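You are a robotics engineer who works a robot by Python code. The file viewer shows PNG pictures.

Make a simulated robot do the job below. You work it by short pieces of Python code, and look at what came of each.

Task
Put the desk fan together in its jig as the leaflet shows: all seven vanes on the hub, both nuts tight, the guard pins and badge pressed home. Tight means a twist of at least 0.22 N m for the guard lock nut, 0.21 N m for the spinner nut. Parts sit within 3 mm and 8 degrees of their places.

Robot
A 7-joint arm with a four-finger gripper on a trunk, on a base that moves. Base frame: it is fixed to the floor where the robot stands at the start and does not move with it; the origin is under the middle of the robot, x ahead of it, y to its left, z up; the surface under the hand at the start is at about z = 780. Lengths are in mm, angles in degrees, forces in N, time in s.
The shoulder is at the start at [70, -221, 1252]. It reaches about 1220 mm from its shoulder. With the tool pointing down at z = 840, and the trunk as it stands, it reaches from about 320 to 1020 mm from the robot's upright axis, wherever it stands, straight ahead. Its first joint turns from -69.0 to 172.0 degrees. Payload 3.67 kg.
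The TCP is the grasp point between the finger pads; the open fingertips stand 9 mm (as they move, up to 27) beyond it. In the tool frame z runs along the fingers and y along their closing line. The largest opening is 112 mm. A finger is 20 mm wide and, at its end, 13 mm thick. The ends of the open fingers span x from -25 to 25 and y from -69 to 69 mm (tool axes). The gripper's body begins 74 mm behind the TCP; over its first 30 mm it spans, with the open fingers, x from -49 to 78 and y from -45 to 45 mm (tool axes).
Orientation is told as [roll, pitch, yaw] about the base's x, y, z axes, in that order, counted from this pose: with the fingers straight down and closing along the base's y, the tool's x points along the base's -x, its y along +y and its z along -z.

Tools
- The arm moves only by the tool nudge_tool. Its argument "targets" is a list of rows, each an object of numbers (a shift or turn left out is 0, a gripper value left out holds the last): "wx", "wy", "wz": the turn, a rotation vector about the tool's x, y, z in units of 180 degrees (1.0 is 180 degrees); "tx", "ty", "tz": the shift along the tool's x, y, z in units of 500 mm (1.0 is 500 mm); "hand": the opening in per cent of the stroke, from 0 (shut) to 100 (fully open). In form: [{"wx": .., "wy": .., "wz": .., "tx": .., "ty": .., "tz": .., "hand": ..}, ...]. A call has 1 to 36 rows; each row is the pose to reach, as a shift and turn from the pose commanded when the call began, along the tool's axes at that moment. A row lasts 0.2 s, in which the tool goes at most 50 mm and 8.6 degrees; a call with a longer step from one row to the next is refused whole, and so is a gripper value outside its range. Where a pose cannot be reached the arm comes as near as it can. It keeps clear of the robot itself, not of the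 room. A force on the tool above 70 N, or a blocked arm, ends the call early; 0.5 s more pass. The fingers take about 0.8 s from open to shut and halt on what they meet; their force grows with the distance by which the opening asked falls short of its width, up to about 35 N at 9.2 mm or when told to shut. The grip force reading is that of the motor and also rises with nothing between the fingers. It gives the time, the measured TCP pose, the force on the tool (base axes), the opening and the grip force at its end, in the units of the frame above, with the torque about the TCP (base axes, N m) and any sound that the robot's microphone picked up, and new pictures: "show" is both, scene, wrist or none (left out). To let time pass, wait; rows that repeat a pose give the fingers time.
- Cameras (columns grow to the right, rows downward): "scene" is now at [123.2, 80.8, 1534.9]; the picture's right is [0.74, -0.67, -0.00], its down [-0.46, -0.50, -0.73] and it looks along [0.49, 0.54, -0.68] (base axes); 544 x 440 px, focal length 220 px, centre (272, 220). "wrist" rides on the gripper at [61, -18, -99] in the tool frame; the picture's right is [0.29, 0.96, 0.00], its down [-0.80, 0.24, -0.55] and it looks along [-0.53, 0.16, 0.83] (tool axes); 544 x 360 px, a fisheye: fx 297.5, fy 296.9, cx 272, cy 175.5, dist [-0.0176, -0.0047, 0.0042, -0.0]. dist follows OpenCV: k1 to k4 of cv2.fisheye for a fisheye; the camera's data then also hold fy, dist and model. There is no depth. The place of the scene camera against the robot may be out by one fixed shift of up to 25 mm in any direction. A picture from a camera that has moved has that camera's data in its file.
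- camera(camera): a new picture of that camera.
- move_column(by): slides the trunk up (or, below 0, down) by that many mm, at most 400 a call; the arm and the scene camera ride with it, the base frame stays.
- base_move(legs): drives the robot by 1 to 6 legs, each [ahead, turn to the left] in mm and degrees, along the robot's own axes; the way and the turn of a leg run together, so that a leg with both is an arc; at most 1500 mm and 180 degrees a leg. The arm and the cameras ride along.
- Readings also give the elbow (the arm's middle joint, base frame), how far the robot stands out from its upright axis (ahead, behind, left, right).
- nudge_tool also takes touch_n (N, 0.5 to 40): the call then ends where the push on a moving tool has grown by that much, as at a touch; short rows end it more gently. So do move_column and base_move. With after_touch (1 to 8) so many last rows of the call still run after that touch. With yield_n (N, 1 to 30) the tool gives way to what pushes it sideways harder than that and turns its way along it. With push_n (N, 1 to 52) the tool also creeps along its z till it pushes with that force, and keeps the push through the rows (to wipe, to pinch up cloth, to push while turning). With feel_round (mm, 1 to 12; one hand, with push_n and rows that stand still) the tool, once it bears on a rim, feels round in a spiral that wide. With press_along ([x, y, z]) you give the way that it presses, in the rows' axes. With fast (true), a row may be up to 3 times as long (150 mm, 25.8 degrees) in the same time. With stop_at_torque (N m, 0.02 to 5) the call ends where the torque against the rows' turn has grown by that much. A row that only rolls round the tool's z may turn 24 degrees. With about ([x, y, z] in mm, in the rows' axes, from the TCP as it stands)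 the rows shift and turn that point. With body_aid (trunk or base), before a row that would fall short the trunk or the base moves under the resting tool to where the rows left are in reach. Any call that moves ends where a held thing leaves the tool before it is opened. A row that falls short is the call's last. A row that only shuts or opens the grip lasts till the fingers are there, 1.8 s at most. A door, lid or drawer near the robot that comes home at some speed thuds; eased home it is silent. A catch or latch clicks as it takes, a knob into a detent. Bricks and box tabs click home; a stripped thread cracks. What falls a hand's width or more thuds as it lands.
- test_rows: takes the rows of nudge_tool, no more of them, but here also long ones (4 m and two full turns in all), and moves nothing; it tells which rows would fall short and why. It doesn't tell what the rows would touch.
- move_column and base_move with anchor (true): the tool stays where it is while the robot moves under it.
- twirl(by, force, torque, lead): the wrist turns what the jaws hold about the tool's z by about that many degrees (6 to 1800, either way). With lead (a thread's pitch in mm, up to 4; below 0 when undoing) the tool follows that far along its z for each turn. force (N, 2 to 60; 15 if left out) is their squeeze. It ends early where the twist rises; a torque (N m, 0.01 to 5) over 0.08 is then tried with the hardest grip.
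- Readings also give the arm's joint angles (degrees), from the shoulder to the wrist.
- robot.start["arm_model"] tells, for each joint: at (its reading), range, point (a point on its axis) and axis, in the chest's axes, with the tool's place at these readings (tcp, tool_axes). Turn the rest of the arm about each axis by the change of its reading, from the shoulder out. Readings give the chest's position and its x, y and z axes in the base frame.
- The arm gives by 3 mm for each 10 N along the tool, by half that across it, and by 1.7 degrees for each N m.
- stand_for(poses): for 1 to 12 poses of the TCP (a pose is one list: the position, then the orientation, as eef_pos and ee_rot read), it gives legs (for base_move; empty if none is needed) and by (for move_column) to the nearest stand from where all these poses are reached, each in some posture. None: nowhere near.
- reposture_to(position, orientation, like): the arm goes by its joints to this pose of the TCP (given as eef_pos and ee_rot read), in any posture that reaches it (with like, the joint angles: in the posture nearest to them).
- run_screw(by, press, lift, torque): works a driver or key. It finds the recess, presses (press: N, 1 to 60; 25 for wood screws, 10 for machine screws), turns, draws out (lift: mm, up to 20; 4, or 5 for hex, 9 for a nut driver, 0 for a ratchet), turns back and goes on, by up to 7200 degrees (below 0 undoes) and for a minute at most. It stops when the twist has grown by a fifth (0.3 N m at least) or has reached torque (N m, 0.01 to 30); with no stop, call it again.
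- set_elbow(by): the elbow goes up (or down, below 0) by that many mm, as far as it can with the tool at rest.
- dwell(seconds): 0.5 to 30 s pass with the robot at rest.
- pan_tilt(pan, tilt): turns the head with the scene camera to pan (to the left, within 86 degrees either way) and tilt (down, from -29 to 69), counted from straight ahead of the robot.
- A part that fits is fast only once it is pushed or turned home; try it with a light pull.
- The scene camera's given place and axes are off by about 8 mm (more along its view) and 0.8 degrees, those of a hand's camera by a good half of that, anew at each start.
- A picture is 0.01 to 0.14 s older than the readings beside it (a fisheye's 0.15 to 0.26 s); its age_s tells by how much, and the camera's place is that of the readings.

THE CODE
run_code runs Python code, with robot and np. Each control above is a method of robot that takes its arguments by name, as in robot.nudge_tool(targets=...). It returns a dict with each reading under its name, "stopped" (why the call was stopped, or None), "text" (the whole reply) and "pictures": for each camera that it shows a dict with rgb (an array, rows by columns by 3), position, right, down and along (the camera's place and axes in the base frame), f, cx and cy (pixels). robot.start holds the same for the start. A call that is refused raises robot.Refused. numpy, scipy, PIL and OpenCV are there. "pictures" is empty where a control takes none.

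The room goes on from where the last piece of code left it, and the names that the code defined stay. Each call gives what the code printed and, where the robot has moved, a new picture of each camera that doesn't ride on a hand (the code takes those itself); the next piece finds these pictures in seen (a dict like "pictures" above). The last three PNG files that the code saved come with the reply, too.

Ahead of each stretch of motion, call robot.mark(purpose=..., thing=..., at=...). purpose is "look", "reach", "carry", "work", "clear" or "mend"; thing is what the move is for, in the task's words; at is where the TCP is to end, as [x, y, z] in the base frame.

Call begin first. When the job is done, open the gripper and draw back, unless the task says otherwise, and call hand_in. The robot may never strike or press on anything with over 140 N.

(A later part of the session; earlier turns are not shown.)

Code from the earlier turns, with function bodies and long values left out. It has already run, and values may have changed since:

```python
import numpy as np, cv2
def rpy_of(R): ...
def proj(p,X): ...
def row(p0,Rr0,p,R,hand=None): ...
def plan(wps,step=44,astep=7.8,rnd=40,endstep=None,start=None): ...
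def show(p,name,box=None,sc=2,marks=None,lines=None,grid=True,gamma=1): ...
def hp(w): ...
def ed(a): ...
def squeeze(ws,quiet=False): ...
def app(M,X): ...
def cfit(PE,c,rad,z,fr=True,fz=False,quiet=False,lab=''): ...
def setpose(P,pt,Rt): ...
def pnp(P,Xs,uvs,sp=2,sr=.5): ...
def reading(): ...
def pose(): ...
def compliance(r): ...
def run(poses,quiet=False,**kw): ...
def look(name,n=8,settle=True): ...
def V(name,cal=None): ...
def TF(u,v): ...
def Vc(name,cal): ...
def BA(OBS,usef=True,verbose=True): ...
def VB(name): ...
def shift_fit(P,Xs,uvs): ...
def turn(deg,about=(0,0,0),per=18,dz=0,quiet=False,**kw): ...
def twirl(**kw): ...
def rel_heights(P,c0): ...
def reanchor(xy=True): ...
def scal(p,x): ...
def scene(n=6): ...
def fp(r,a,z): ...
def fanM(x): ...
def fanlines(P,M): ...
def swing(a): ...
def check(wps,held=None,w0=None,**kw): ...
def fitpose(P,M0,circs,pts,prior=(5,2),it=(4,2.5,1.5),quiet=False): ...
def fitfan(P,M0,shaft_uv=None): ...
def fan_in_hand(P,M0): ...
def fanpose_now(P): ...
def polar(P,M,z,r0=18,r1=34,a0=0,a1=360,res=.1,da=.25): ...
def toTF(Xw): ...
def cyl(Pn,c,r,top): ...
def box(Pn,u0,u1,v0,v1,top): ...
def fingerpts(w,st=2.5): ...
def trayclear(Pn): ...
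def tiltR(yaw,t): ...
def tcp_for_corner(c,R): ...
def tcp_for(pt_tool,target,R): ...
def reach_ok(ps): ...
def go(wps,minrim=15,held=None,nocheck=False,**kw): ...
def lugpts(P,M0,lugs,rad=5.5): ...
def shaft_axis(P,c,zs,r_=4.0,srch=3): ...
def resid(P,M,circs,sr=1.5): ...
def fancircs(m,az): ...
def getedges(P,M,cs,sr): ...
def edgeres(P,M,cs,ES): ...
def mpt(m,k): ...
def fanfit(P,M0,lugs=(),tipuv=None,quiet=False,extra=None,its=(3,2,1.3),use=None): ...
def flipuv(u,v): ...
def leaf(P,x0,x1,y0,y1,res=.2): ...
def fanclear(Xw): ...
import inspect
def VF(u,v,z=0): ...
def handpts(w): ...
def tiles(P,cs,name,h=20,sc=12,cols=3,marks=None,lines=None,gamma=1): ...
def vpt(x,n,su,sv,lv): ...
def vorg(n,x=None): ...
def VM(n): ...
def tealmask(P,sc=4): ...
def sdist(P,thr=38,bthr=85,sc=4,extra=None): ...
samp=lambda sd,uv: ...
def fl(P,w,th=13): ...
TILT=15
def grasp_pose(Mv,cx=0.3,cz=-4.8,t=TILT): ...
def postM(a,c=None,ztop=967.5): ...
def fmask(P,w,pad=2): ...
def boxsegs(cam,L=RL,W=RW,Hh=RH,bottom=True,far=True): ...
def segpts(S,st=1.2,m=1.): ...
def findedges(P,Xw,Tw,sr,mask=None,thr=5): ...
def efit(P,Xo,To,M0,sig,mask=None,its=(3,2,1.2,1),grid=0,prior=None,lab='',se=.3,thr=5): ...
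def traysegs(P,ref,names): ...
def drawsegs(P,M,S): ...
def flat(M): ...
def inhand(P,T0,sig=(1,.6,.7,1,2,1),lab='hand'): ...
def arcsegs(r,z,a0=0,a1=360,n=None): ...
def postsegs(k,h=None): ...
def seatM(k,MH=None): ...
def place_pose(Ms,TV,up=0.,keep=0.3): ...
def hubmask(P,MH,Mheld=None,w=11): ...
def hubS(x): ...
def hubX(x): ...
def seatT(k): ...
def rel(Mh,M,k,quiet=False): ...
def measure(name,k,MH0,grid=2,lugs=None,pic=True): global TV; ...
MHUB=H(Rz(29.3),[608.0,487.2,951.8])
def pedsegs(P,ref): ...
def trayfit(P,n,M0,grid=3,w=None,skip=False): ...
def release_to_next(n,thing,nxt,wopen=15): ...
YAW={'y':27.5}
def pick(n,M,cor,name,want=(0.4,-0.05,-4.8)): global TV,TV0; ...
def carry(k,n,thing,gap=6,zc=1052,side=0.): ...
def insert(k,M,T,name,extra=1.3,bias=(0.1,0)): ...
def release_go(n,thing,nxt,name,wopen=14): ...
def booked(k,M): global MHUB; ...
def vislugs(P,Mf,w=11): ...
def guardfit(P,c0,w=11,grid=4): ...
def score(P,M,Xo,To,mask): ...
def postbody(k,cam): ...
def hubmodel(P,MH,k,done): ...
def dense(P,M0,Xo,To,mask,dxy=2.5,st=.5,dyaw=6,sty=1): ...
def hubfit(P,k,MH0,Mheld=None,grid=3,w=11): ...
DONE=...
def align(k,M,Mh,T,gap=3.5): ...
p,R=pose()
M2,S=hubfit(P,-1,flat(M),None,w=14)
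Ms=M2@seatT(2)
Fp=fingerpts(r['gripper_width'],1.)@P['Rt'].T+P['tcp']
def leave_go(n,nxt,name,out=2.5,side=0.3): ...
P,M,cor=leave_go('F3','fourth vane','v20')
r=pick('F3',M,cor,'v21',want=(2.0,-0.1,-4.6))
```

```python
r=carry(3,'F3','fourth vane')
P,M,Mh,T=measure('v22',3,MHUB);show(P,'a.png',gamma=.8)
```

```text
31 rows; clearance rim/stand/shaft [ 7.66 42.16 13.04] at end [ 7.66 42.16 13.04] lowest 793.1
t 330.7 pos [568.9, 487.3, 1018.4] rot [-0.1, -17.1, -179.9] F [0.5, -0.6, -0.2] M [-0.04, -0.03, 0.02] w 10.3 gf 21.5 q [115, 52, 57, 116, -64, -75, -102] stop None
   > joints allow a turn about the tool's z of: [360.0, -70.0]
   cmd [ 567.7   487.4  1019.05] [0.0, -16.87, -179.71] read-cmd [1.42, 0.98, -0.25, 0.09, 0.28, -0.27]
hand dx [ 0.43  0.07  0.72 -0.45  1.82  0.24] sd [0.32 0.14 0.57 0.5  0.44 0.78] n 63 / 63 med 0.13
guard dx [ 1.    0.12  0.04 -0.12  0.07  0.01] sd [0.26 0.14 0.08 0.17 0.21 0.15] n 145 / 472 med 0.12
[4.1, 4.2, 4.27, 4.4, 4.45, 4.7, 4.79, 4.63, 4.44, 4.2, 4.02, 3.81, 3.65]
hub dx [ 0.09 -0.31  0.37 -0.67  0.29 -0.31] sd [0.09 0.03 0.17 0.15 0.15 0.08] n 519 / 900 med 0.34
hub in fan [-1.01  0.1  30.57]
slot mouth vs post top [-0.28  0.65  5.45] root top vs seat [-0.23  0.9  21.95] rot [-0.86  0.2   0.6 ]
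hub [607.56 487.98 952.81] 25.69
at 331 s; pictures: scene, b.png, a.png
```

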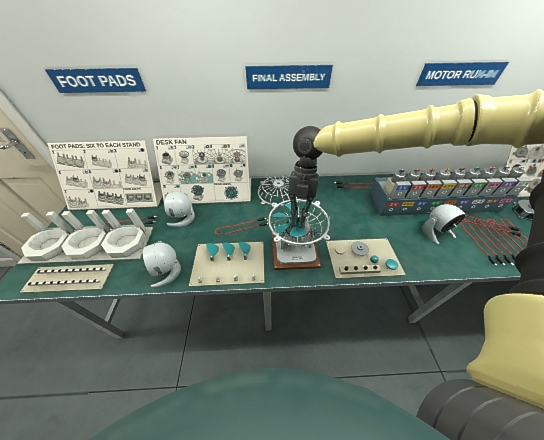

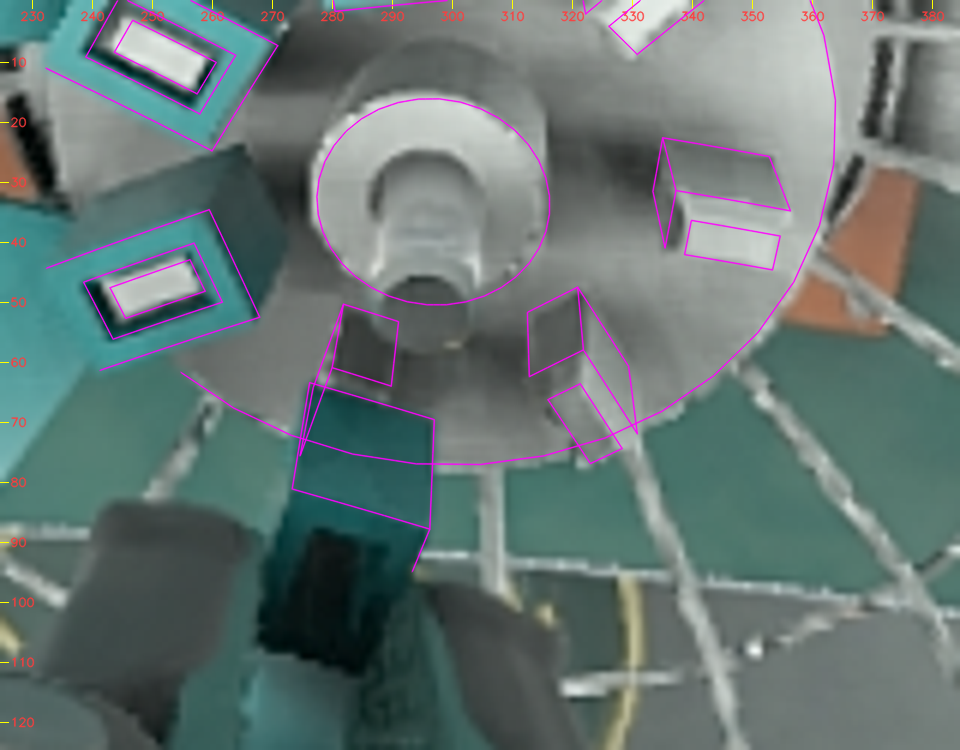

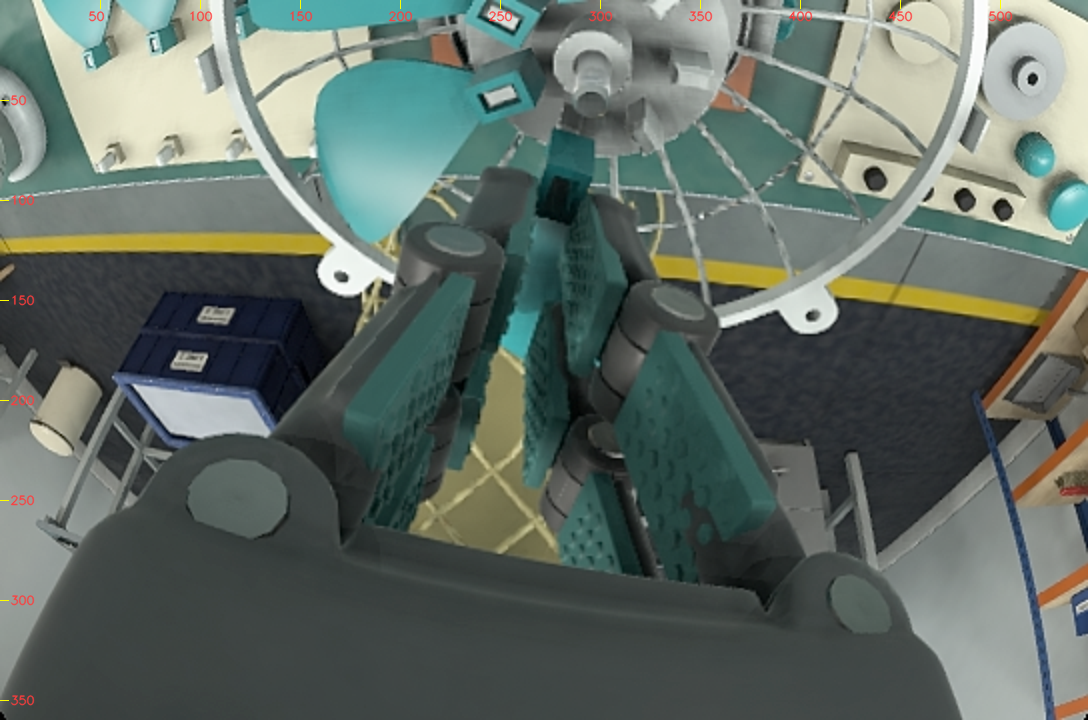

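```python
P,M,T=insert(3,M,T,'v23',extra=1.6,bias=(0.3,0))
```

```text
t 333.6 pos [567.2, 488.1, 997.5] rot [-0.2, -16.9, -180.0] F [2.1, -0.9, 0.6] M [-0.04, -0.12, -0.04] w 10.3 gf 21.2 q [113, 51, 57, 116, -66, -73, -102] stop stopped in row 9: the force on the tool changed by as much as was asked; the commanded pose now lies on the row's line, as far along as the tool got
   > joints allow a turn about the tool's z of: [360.0, -70.0]
   > stopped in row 9: the force on the tool changed by as much as was asked; the commanded pose now lies on the row's line, as far along as the tool got
   cmd [567.11 488.06 997.12] [0.0, -16.87, -179.71] read-cmd [-0.07, 0.64, -0.01, 0.17, 0.05, -0.32]
guard dx [ 0.9  -0.57 -1.38 -0.22  0.2  -0.02] sd [0.26 0.14 0.06 0.14 0.19 0.15] n 150 / 472 med 0.13
[3.86, 3.95, 4.03, 4.18, 4.47, 5.05, 5.4, 5.05, 4.43, 4.11, 4.02, 3.98, 3.98]
hub dx [ 0.05 -0.08  0.75 -0.01  0.29 -0.1 ] sd [0.07 0.03 0.12 0.12 0.13 0.06] n 586 / 900 med 0.32
hub in fan [-1.09  0.31 30.95]
slot mouth vs post top [ -0.03  -0.39 -15.96] root top vs seat [ 0.1  -0.31  0.54] rot [-0.27  0.48  0.7 ]
hub [607.21 487.83 952.18] 25.59 F  [2.28, -0.45, -0.27]
mo
at 334 s; pictures: scene, b.png
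```

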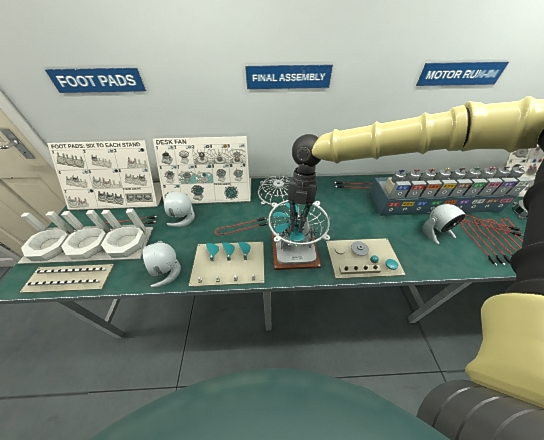

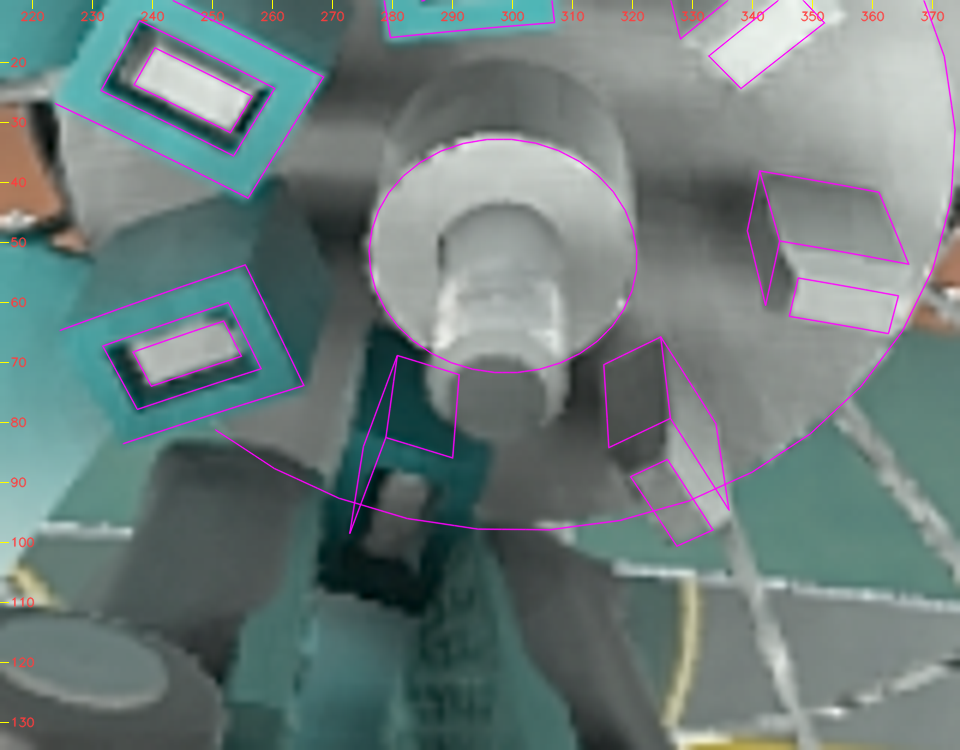

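```python
def letgo(thing,w=14):
    p,R=pose();robot.mark(purpose='clear',thing=thing,at=[float(p[0]),float(p[1]),float(p[2]+14)])
    r=squeeze([w]);assert r['gripper_width']>12.3
booked(3,M);letgo('fourth vane')
P,M,cor=leave_go('B2','fifth vane','v24',out=2)
```

```text
t 334.9 pos [568.1, 488.4, 996.1] rot [-0.2, -16.8, -179.5] F [-0.7, -0.5, -0.2] M [0.02, 0.0, -0.01] w 13.6 gf 0.0 q [113, 51, 57, 116, -66, -73, -102] stop None
   > mean force: [1.14, -0.31, 0.14]
   > joints allow a turn about the tool's z of: [360.0, -70.0]
31 rows; clearance rim/stand/shaft [21.89 45.11 14.64] at end [166.19 177.18 272.18] lowest 810.1
t 341.8 pos [510.5, 796.7, 842.7] rot [0.0, -14.9, 15.2] F [0.5, 0.6, 1.2] M [0.04, -0.01, -0.02] w 23.8 gf 0.1 q [118, -6, 33, 105, -88, -33, 111] stop None
   > joints allow a turn about the tool's z of: [60.0, -280.0]
   cmd [510.3  797.97 842.85] [-0.0, -15.0, 14.98] read-cmd [0.6, -1.31, 0.12, -0.07, 0.12, 0.17]
tray dx [-1.4   2.32 -0.64  0.22  0.85  0.03] sd [0.12 0.04 0.21 0.12 0.22 0.07] n 186 / 253 med 0.25
finger corner in vane frame [ 2.2  -2.32  0.84]
at 342 s; pictures: scene, a.png, b.png
```

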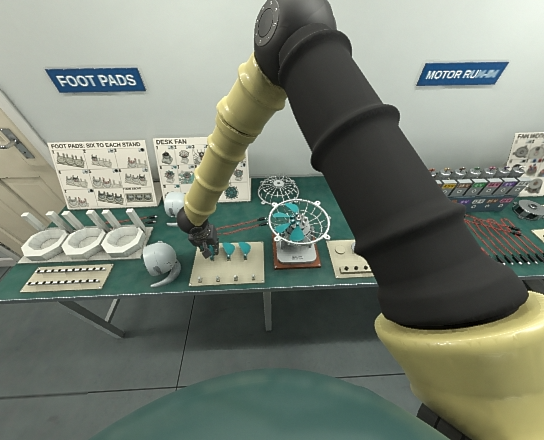

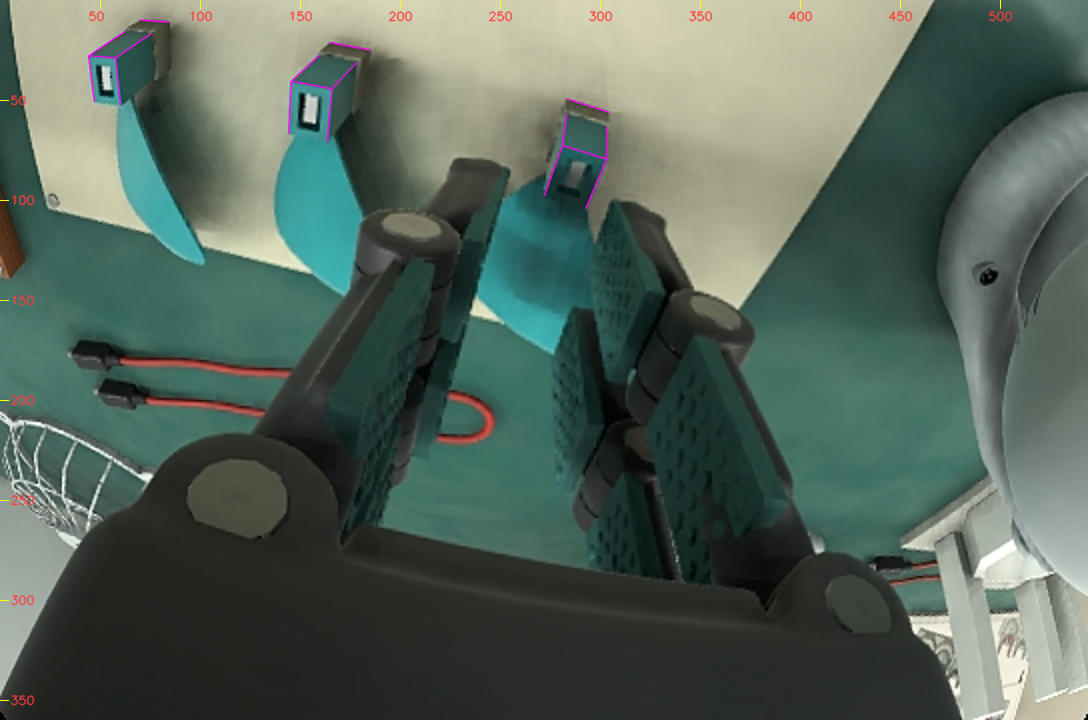

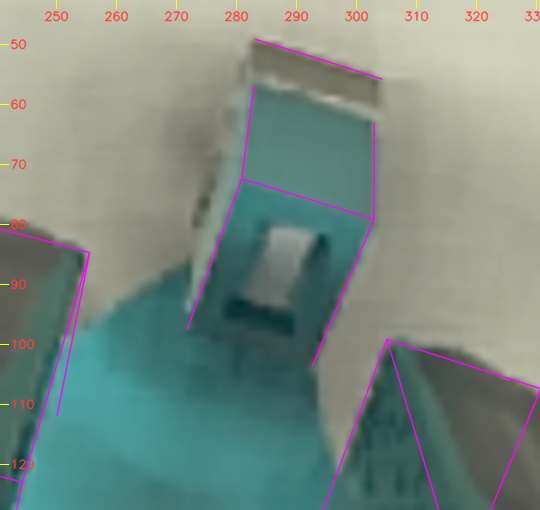

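```python
r=pick('B2',M,cor,'v25',want=(1.6,-0.2,-4.6))
```

```text
t 345.3 pos [508.1, 800.2, 838.4] rot [0.1, -14.7, 15.1] F [-0.4, 0.4, 1.0] M [0.01, 0.01, -0.01] w 10.5 gf 20.7 q [117, -6, 33, 104, -88, -33, 111] stop None
   > mean force: [-0.04, -0.1, 0.25]
   > joints allow a turn about the tool's z of: [60.0, -280.0]
   cmd [509.17 799.86 837.41] [-0.0, -15.0, 14.98] read-cmd [0.09, -0.06, 0.9, -0.04, 0.32, 0.15]
tray dx [-0.78 -0.4   0.4   0.3   0.87  0.04] sd [0.13 0.05 0.23 0.12 0.2  0.07] n 171 / 253 med 0.23
finger corner in vane frame [ 2.38  0.2  -5.  ]
hand dx [-0.21  0.09  0.5  -1.29  1.25  0.65] sd [0.32 0.14 0.58 0.52 0.45 0.77] n 60 / 63 med 0.16
TV0 [26.   -0.2  21.45] TV [26.07 -0.12 20.92]
at 345 s; pictures: scene, a.png
```

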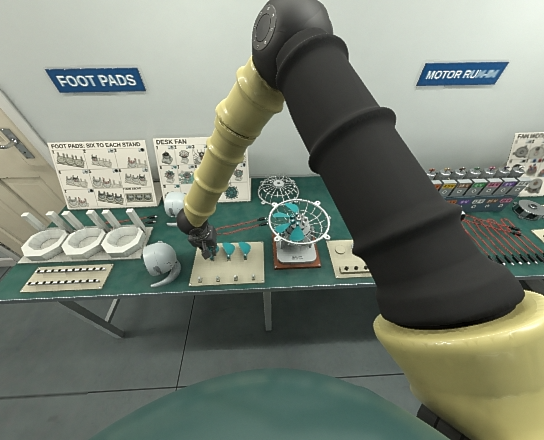

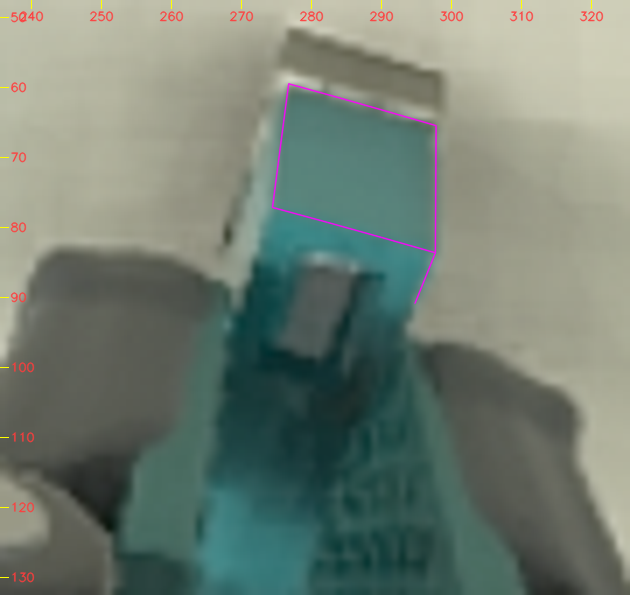

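```python
r=carry(4,'B2','fifth vane')
P,M,Mh,T=measure('v26',4,MHUB);show(P,'a.png',gamma=.8)
```

```text
37 rows; clearance rim/stand/shaft [ 8.03 42.57 12.19] at end [ 8.03 42.57 12.45] lowest 791.9
t 354.5 pos [582.1, 454.0, 1020.2] rot [0.0, -16.7, -128.5] F [0.1, 0.1, 0.8] M [-0.01, 0.0, -0.02] w 10.5 gf 21.2 q [112, 51, 61, 116, -74, -88, -148] stop None
   > joints allow a turn about the tool's z of: [360.0, -20.0]
   cmd [ 581.51  454.19 1018.75] [0.0, -16.49, -128.7] read-cmd [0.57, 0.08, 2.05, -0.19, 0.17, 0.23]
hand dx [-0.25  0.1   0.45 -1.47  0.91  0.33] sd [0.31 0.14 0.57 0.47 0.46 0.77] n 63 / 63 med 0.13
guard dx [ 0.45  0.03 -0.89  0.09 -0.24 -0.12] sd [0.1  0.14 0.06 0.13 0.16 0.07] n 187 / 472 med 0.14
[4.21, 4.26, 4.32, 4.46, 4.87, 5.2, 5.17, 4.81, 4.53, 4.22, 4.08, 3.95, 3.86]
hub dx [ 0.42 -0.01  1.04 -1.83 -0.29  0.47] sd [0.05 0.06 0.15 0.14 0.13 0.07] n 572 / 897 med 0.27
hub in fan [-0.38 -0.16 31.24]
slot mouth vs post top [-0.11  0.93  5.46] root top vs seat [ 0.12  1.78 21.94] rot [-2.94  0.84  0.93]
hub [607.59 487.51 952.55] 25.06
at 355 s; pictures: scene, b.png, a.png
```

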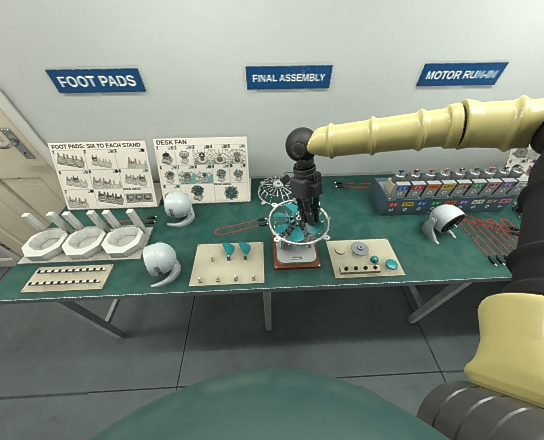

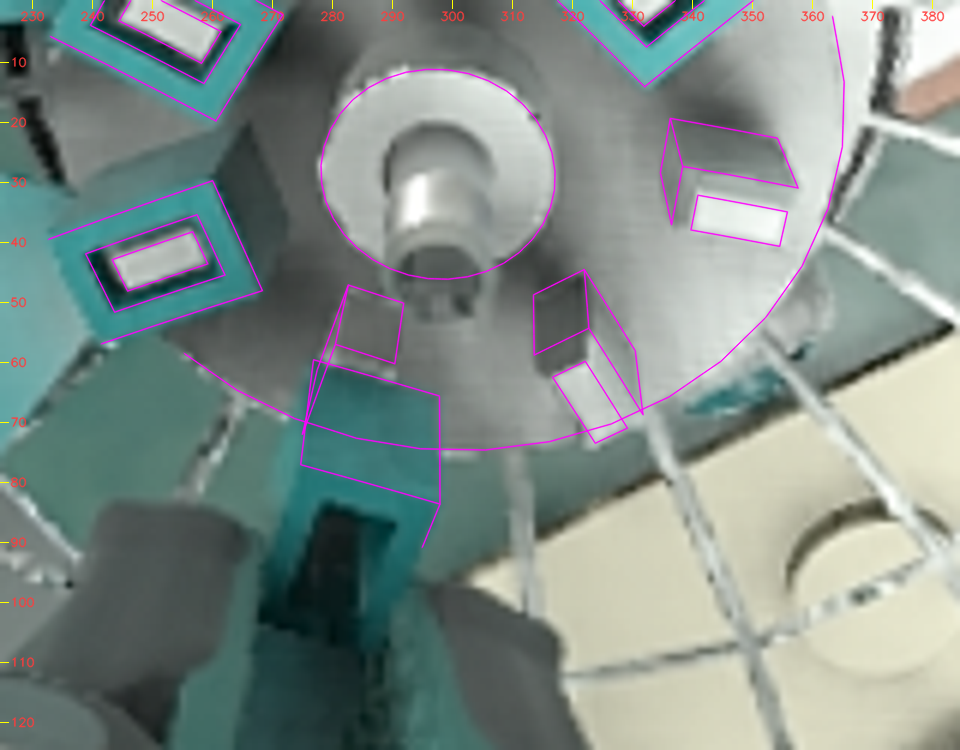

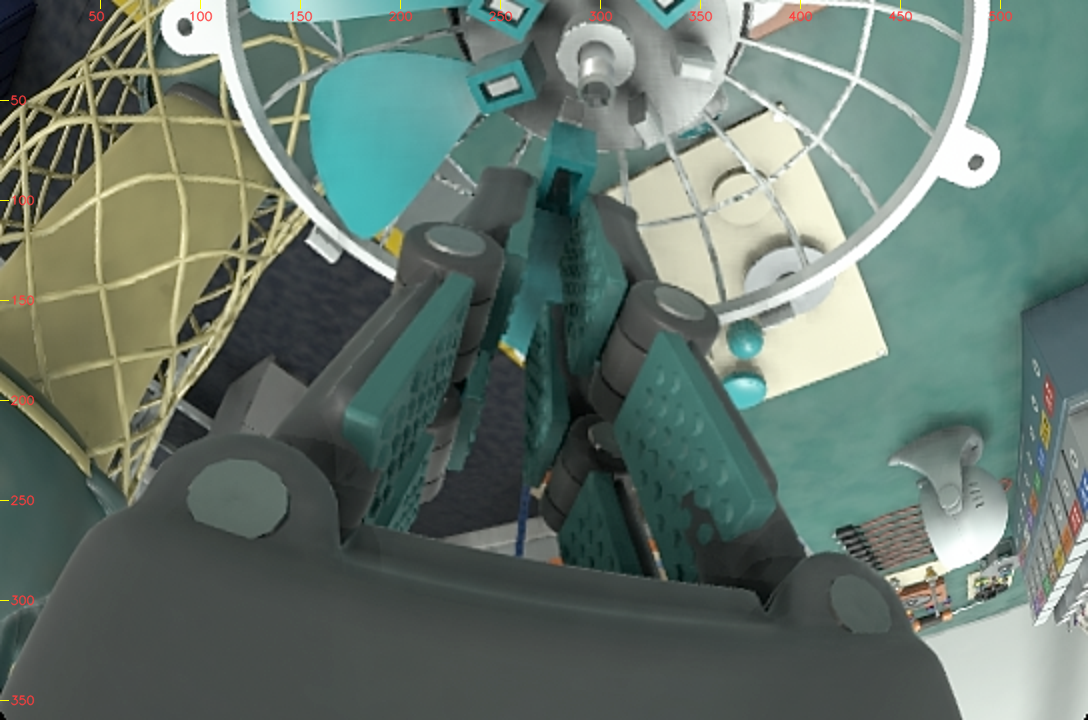

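```python
P,M,T=insert(4,M,T,'v27',extra=2.0,bias=(0.3,-0.2))
```

```text
t 357.6 pos [580.3, 455.4, 995.4] rot [0.0, -16.4, -128.9] F [1.3, -0.3, 1.3] M [0.0, -0.07, -0.03] w 10.5 gf 21.7 q [110, 51, 60, 116, -75, -86, -147] stop stopped in row 9: the force on the tool changed by as much as was asked; the commanded pose now lies on the row's line, as far along as the tool got
   > joints allow a turn about the tool's z of: [360.0, -20.0]
   > stopped in row 9: the force on the tool changed by as much as was asked; the commanded pose now lies on the row's line, as far along as the tool got
   cmd [580.37 454.57 996.54] [0.0, -16.49, -128.7] read-cmd [-0.14, 0.94, -0.03, 0.1, -0.01, -0.13]
guard dx [ 0.92 -0.24 -0.98 -0.16  0.02  0.16] sd [0.11 0.14 0.05 0.1  0.13 0.07] n 197 / 472 med 0.13
[4.2, 4.35, 4.71, 5.07, 5.39, 5.43, 5.36, 5.03, 4.59, 4.34, 4.3, 4.27, 4.27]
hub dx [ 0.72  0.62  0.69  1.12 -1.37 -0.13] sd [0.04 0.05 0.11 0.1  0.1  0.06] n 620 / 897 med 0.29
hub in fan [-0.8   0.15 30.89]
slot mouth vs post top [  0.01  -0.27 -15.52] root top vs seat [-0.41 -0.05  0.97] rot [-0.79 -1.45  2.04]
hub [607.42 487.54 952.26] 23.92 F  [0.36, 0.13, 0.91]
mome
at 358 s; pictures: scene, b.png
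```

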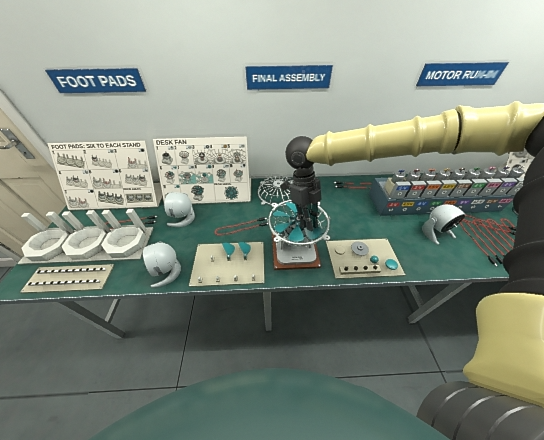

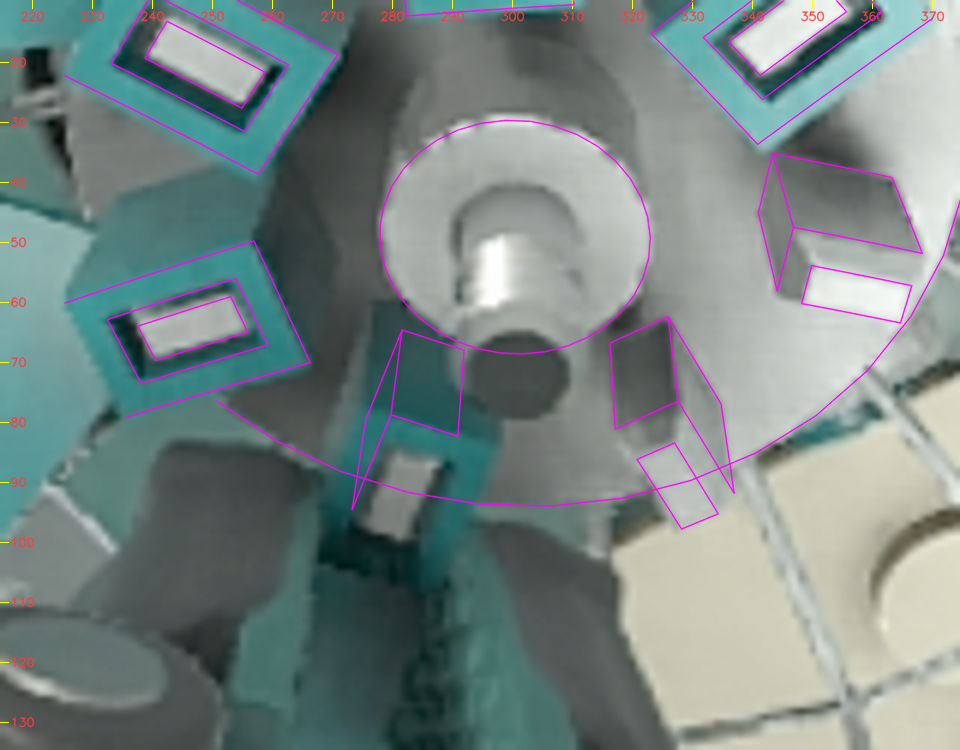

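```python
booked(4,M);letgo('fifth vane')
P,M,cor=leave_go('B1','sixth vane','v28',out=1)
```

```text
t 358.8 pos [580.9, 455.3, 996.9] rot [0.0, -16.4, -128.9] F [-0.5, -0.3, -0.6] M [-0.04, 0.0, 0.0] w 13.8 gf 0.1 q [110, 51, 60, 116, -75, -86, -147] stop None
   > mean force: [0.34, 0.33, 0.56]
   > joints allow a turn about the tool's z of: [360.0, -20.0]
37 rows; clearance rim/stand/shaft [19.95 44.79 15.87] at end [102.24 113.23 208.23] lowest 810.1
would fall short: row 26, 27, 28, 29, 30, 31, 32, 33, 34, 35, 36 (row 26: joint 6, 7 at its end (1 is at the shoulder); short by 4.0 mm and 132.0 degrees; the last pose is in reach with the trunk moved by -50.0 mm; with body_aid the robot looks for a place from which the rows are in reach)
Traceback (most recent call last):
  File "code146", line 2, in <module>
    P,M,cor=leave_go('B1','sixth vane','v28',out=1)
            ~~~~~~~~^^^^^^^^^^^^^^^^^^^^^^^^^^^^^^^
  File "code138", line 8, in leave_go
    ps=pre+plan(wps,rnd=25,endstep=4,start=pre[-1][:2]);assert reach_ok(ps)
                                                               ~~~~~~~~^^^^
AssertionError
at 359 s; pictures: scene
```

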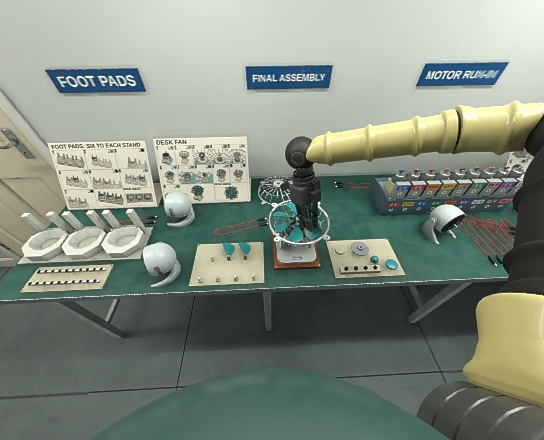

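```python
n='B1';p,R=pose();yaw0=YAW['y'];pg,Rg=grasp_pose(VM(n),cx=0.8);o=1*ed(yaw0)
pre=[(p+o*.8+[0,0,.6],R,None),(p+o+[0,0,4],R,None),(p+o+[0,0,14],R,None)]
wps=[(np.r_[(p+o)[:2],1045],R)];m=int(abs(yaw0-15)//60)+1
for i in range(1,m+1): wps.append((np.r_[p[:2]+(pg[:2]-p[:2])*i/m,1045],tiltR(yaw0+(15-yaw0)*i/m,TILT),hp(24)))
wps.append((pg+[0,0,5],Rg,hp(24)))
ps=pre+plan(wps,rnd=25,endstep=4,start=pre[-1][:2]);print(yaw0,len(ps))
for i,c in enumerate(ps[24:36]):print(i+24,c[0],round(rpy_of(c[1])[2]),{k:round(v,3) for k,v in row(p,R,*c).items()})
for nn in(24,27,28,29,30,33,36):print(nn,robot.test_rows(targets=[row(p,R,*c) for c in ps[:nn]])['text'][:150])
```

```text
231.3031785359381 40
24 [ 540.77  662.86 1045.  ] 71 {'tx': 0.237, 'ty': -0.322, 'tz': -0.171, 'wx': 0.241, 'wy': 0.002, 'wz': 0.855, 'hand': 21.39}
25 [ 538.87  672.86 1045.  ] 64 {'tx': 0.249, 'ty': -0.338, 'tz': -0.175, 'wx': 0.253, 'wy': 0.001, 'wz': 0.897, 'hand': 21.39}
26 [ 536.97  682.85 1045.  ] 56 {'tx': 0.262, 'ty': -0.353, 'tz': -0.179, 'wx': 0.264, 'wy': 0.001, 'wz': 0.938, 'hand': 21.39}
27 [ 535.07  692.84 1045.  ] 48 {'tx': 0.275, 'ty': -0.369, 'tz': -0.182, 'wx': -0.267, 'wy': 0.0, 'wz': -0.946, 'hand': 21.39}
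28 [ 533.17  702.83 1045.  ] 41 {'tx': 0.287, 'ty': -0.384, 'tz': -0.186, 'wx': -0.255, 'wy': 0.001, 'wz': -0.905, 'hand': 21.39}
29 [ 531.27  712.83 1045.  ] 33 {'tx': 0.3, 'ty': -0.4, 'tz': -0.19, 'wx': -0.244, 'wy': 0.002, 'wz': -0.864, 'hand': 21.39}
30 [ 529.37  722.82 1045.  ] 25 {'tx': 0.313, 'ty': -0.415, 'tz': -0.194, 'wx': -0.232, 'wy': 0.003, 'wz': -0.823, 'hand': 21.39}
31 [ 527.47  732.81 1043.49] 18 {'tx': 0.326, 'ty': -0.43, 'tz': -0.195, 'wx': -0.221, 'wy': 0.003, 'wz': -0.782, 'hand': 21.39}
32 [ 526.83  736.18 1003.66] 15 {'tx': 0.353, 'ty': -0.436, 'tz': -0.119, 'wx': -0.217, 'wy': 0.003, 'wz': -0.768, 'hand': 21.39}
33 [526.83 736.18 960.36] 15 {'tx': 0.378, 'ty': -0.436, 'tz': -0.036, 'wx': -0.217, 'wy': 0.003, 'wz': -0.768, 'hand': 21.39}
34 [526.83 736.18 917.07] 15 {'tx': 0.402, 'ty': -0.436, 'tz': 0.047, 'wx': -0.217, 'wy': 0.003, 'wz': -0.768, 'hand': 21.39}
35 [526.83 736.18 884.19] 15 {'tx': 0.421, 'ty': -0.436, 'tz': 0.11, 'wx': -0.217, 'wy': 0.003, 'wz': -0.768, 'hand': 21.39}
24 every row is in reach
27 every row is in reach
28 would fall short: row 28 (row 28: joint 6, 7 at its end (1 is at the shoulder); short by 4.0 mm and 132.0 degrees; another posture of the arm reaches 
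29 would fall short: row 28, 29 (row 28: joint 6, 7 at its end (1 is at the shoulder); short by 4.0 mm and 132.0 degrees; another posture of the arm reac
30 would fall short: row 28, 29, 30 (row 28: joint 6, 7 at its end (1 is at the shoulder); short by 4.0 mm and 132.0 degrees; another posture of the arm 
33 would fall short: row 28, 29, 30, 31, 32, 33 (row 28: joint 6, 7 at its end (1 is at the shoulder); short by 4.0 mm and 132.0 degrees; another posture
36 would fall short: row 28, 29, 30, 31, 32, 33, 34, 35, 36 (row 28: joint 6, 7 at its end (1 is at the shoulder); short by 4.0 mm and 132.0 degrees; ano
at 359 s; pictures: scene
```

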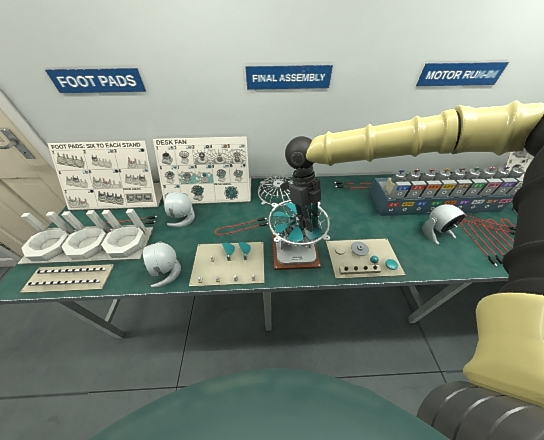

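```python
def rows_of(p0,Rr0,ps):
    out=[];prev=np.zeros(3)
    for c in ps:
        d=row(p0,Rr0,*c);w=np.array([d['wx'],d['wy'],d['wz']]);n=np.linalg.norm(w)
        if n>1e-6:
            w2=w*(n-2)/n
            if np.linalg.norm(w2-prev)<np.linalg.norm(w-prev):w=w2
        d.update(wx=float(w[0]),wy=float(w[1]),wz=float(w[2]));prev=w;out.append(d)
    return out
def reach_ok(ps):
    p0,Rr0=pose();rs=rows_of(p0,Rr0,ps);n=len(rs)
    if n>36: rs=[rs[int(i)] for i in np.linspace(0,n-1,36)]
    t=robot.test_rows(targets=rs)['text']
    if 'every row is in reach' not in t: print(t);return False
    return True
src=inspect.getsource(run).replace("rows=[row(p0,Rr0,*c) for c in ch]","rows=rows_of(p0,Rr0,ch)");exec(src)
P,M,cor=leave_go('B1','sixth vane','v28',out=1)
```

```text
37 rows; clearance rim/stand/shaft [19.95 44.79 15.87] at end [102.24 113.23 208.23] lowest 810.1
t 367.6 pos [526.7, 736.5, 843.9] rot [-0.1, -14.8, 15.3] F [-0.4, 0.1, 0.4] M [0.0, 0.04, 0.0] w 23.6 gf 0.0 q [114, 6, 38, 110, -100, -41, 113] stop None
   > joints allow a turn about the tool's z of: [60.0, -280.0]
   cmd [526.83 736.18 842.85] [-0.0, -15.0, 14.98] read-cmd [-0.15, -0.42, 1.13, -0.09, 0.13, 0.28]
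tray dx [-2.14  1.05 -0.57 -0.03  0.32 -0.01] sd [0.13 0.05 0.25 0.24 0.26 0.12] n 130 / 206 med 0.29
finger corner in vane frame [ 2.94 -1.05  0.77]
at 368 s; pictures: scene, a.png, b.png
```

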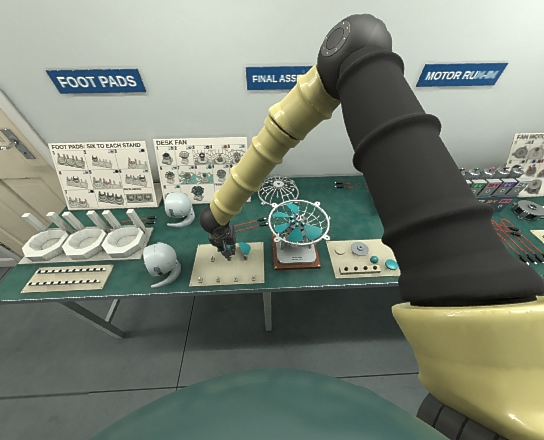

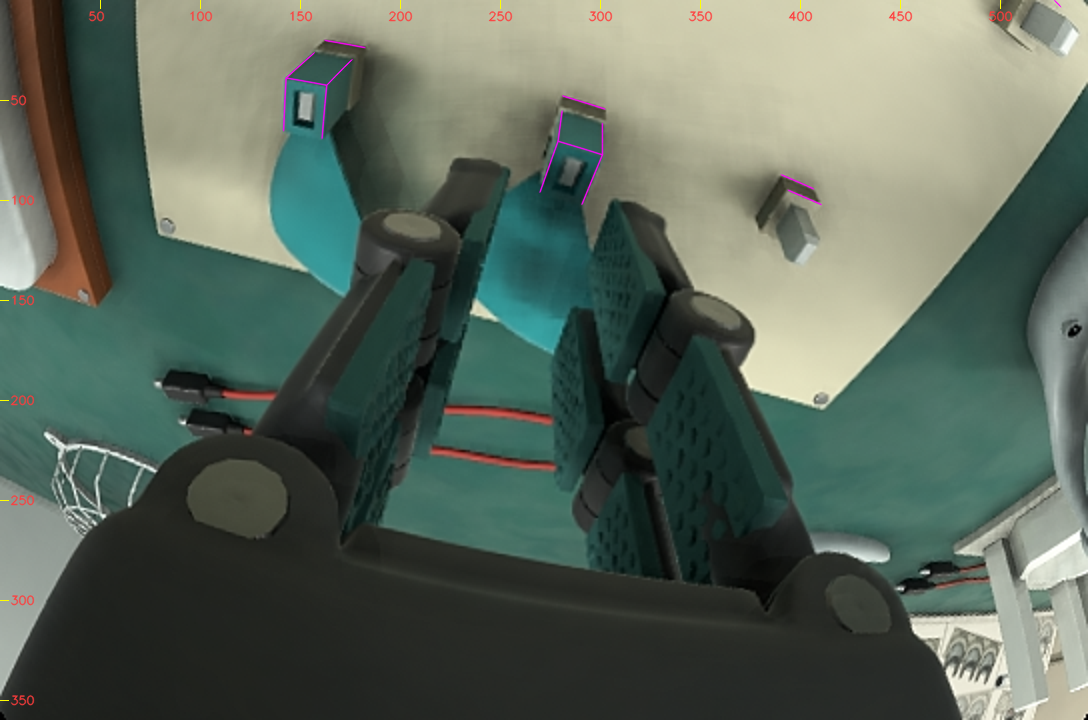

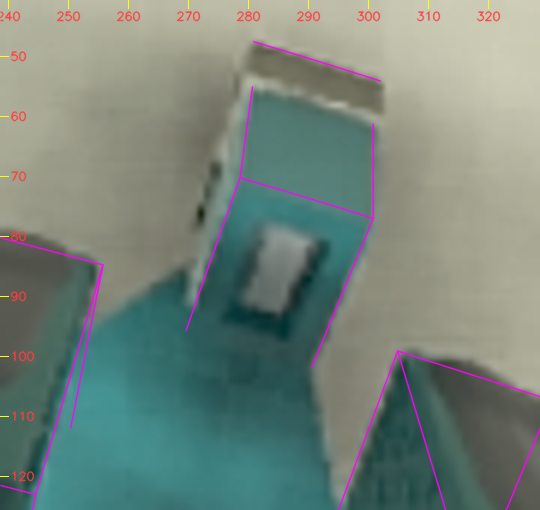

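```python
r=pick('B1',M,cor,'v29',want=(1.9,-0.1,-4.7))
```

```text
t 371.3 pos [524.2, 737.0, 838.9] rot [-0.2, -15.0, 14.8] F [-1.0, 0.5, 0.1] M [0.04, 0.02, 0.02] w 10.7 gf 21.1 q [114, 6, 37, 110, -100, -41, 114] stop None
   > mean force: [-0.36, 0.77, 0.04]
   > joints allow a turn about the tool's z of: [60.0, -290.0]
   cmd [525.58 736.83 837.39] [-0.0, -15.0, 14.98] read-cmd [-0.17, 0.27, 1.71, -0.13, 0.0, -0.27]
tray dx [ 0.1   0.01 -0.16 -0.13  0.04  0.29] sd [0.12 0.06 0.17 0.15 0.26 0.07] n 108 / 206 med 0.26
finger corner in vane frame [ 1.8  -0.12 -4.54]
hand dx [ 0.31 -0.03  0.67  0.04  2.29  0.25] sd [0.32 0.15 0.58 0.54 0.47 0.81] n 61 / 63 med 0.23
TV0 [25.56  0.11 22.05] TV [25.09  0.08 21.49]
at 371 s; pictures: scene, a.png
```

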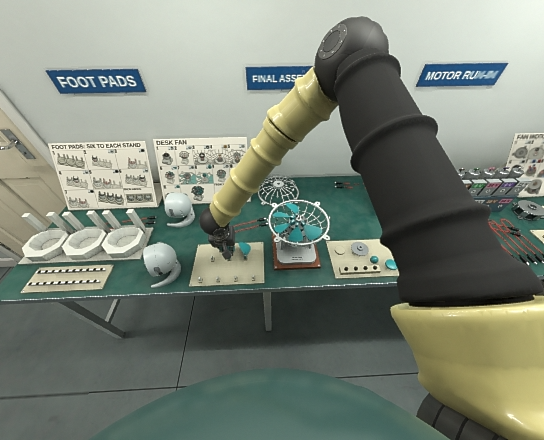

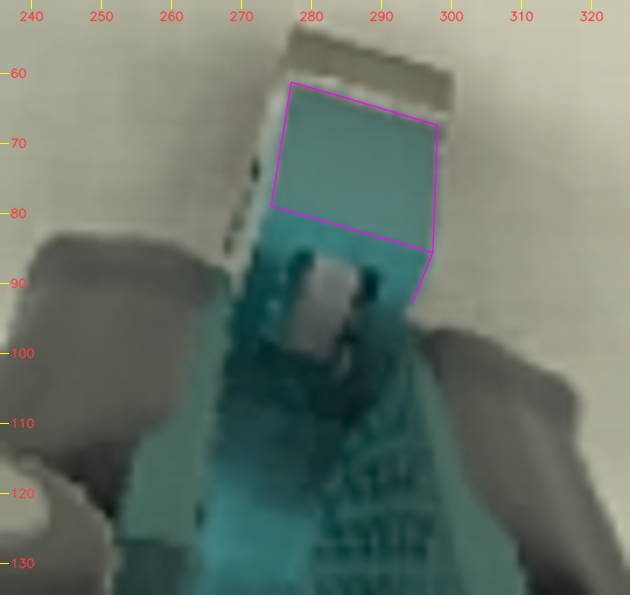

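```python
r=carry(5,'B1','sixth vane',zc=1056)
P,M,Mh,T=measure('v30',5,MHUB);show(P,'a.png',gamma=.8)
```

```text
22 rows; clearance rim/stand/shaft [ 8.66 42.22 11.42] at end [ 8.66 42.22 11.55] lowest 790.9
t 376.8 pos [614.7, 446.5, 1018.4] rot [-0.4, -17.0, -78.9] F [-0.4, 1.4, 0.0] M [0.0, 0.0, -0.01] w 10.7 gf 21.5 q [139, 25, 21, 118, -65, -56, 158] stop None
   > joints allow a turn about the tool's z of: [60.0, -330.0]
   cmd [ 615.81  446.96 1019.07] [0.0, -16.63, -78.94] read-cmd [-0.66, -0.07, -0.13, -0.43, 0.24, -0.02]
hand dx [ 0.5   0.02  0.3   0.41  1.9  -0.2 ] sd [0.32 0.15 0.59 0.55 0.47 0.81] n 58 / 63 med 0.19
guard dx [ 2.02  0.9  -0.11  0.18 -0.27 -0.12] sd [0.11 0.09 0.07 0.1  0.12 0.09] n 179 / 472 med 0.12
[4.25, 4.34, 4.65, 4.8, 5.44, 5.63, 5.12, 4.8, 4.51, 4.36, 4.28, 4.13, 4.05]
hub dx [ 0.03  0.24  0.75 -0.17 -0.62 -0.1 ] sd [0.04 0.09 0.16 0.15 0.15 0.07] n 537 / 866 med 0.26
hub in fan [-0.32 -0.11 30.95]
slot mouth vs post top [ 1.14 -0.34  4.89] root top vs seat [ 1.25 -0.23 21.39] rot [-0.37  0.35  1.17]
hub [608.92 488.77 953.05] 22.82
at 377 s; pictures: scene, b.png, a.png
```

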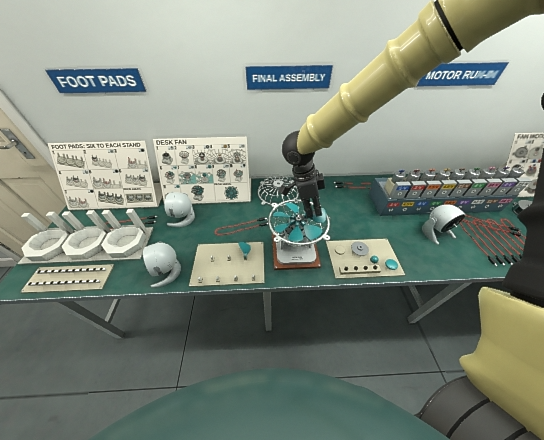

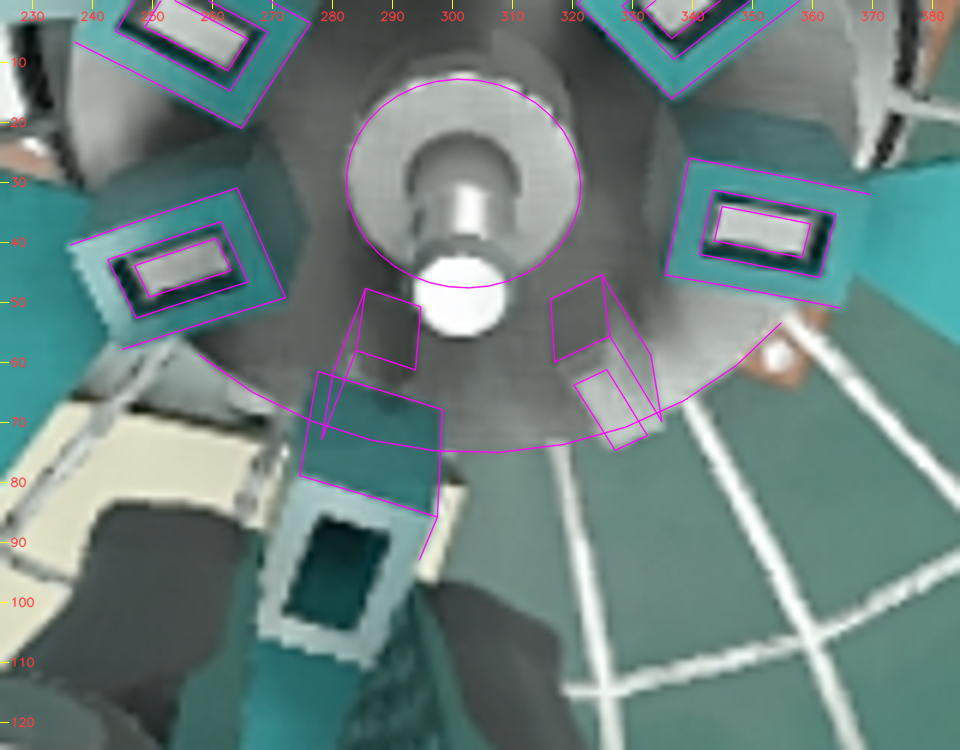

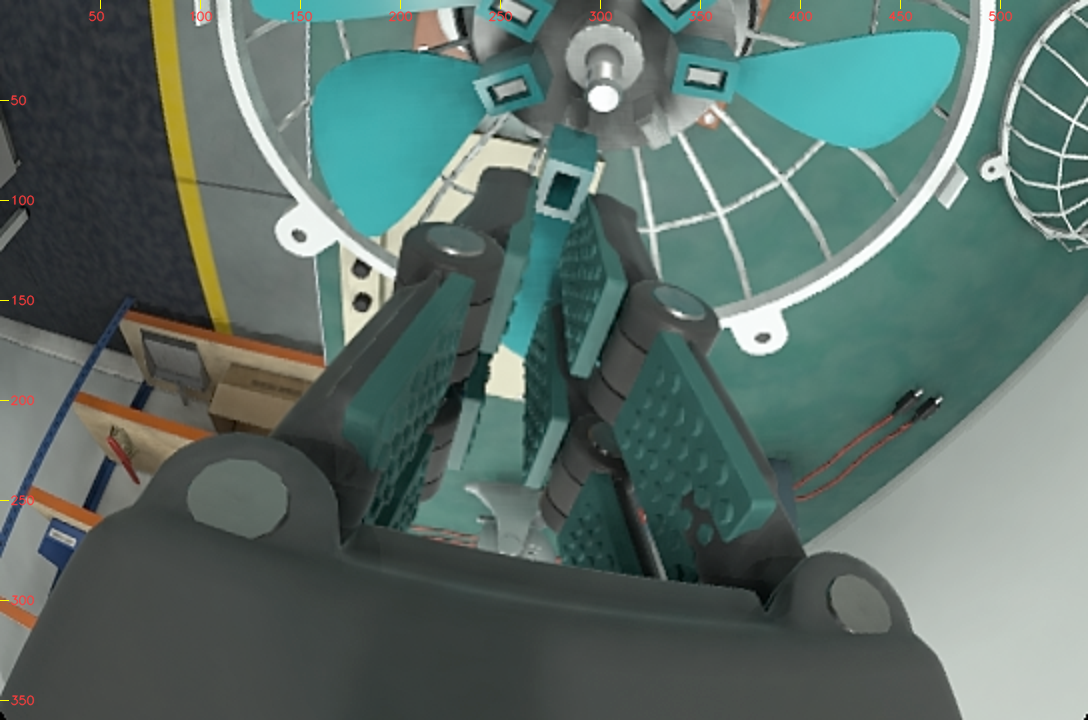

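```python
P,M,T=insert(5,M,T,'v31',extra=2.0,bias=(0.2,0.1))
```

```text
t 379.4 pos [616.7, 448.4, 997.6] rot [-0.3, -16.9, -78.8] F [-0.1, -1.0, 2.1] M [0.01, 0.06, -0.02] w 10.7 gf 21.4 q [137, 25, 21, 118, -67, -54, 160] stop None
   > joints allow a turn about the tool's z of: [60.0, -340.0]
   cmd [616.07 447.97 995.68] [0.0, -16.63, -78.94] read-cmd [0.63, -0.09, 1.76, -0.38, 0.14, 0.05]
guard dx [ 1.77  3.11  0.46 -0.04 -0.08 -0.19] sd [0.17 0.34 0.07 0.21 0.17 0.19] n 116 / 472 med 0.13
[3.73, 3.71, 3.88, 4.06, 4.4, 4.63, 4.54, 4.6, 4.58, 4.64, 4.34, 4.09, 3.92]
hub dx [-0.22 -0.15 -0.35 -0.51  0.2  -0.34] sd [0.05 0.09 0.14 0.15 0.16 0.07] n 394 / 866 med 0.34
hub in fan [-2.47 -2.1  29.86]
slot mouth vs post top [  1.2   -0.18 -18.84] root top vs seat [ 1.44 -0.28 -2.34] rot [ 0.35  0.85 -1.49]
hub [607.64 489.58 953.16] 25.48 F  [-0.22, 0.29, 1.47]
mom
at 380 s; pictures: scene, b.png
```

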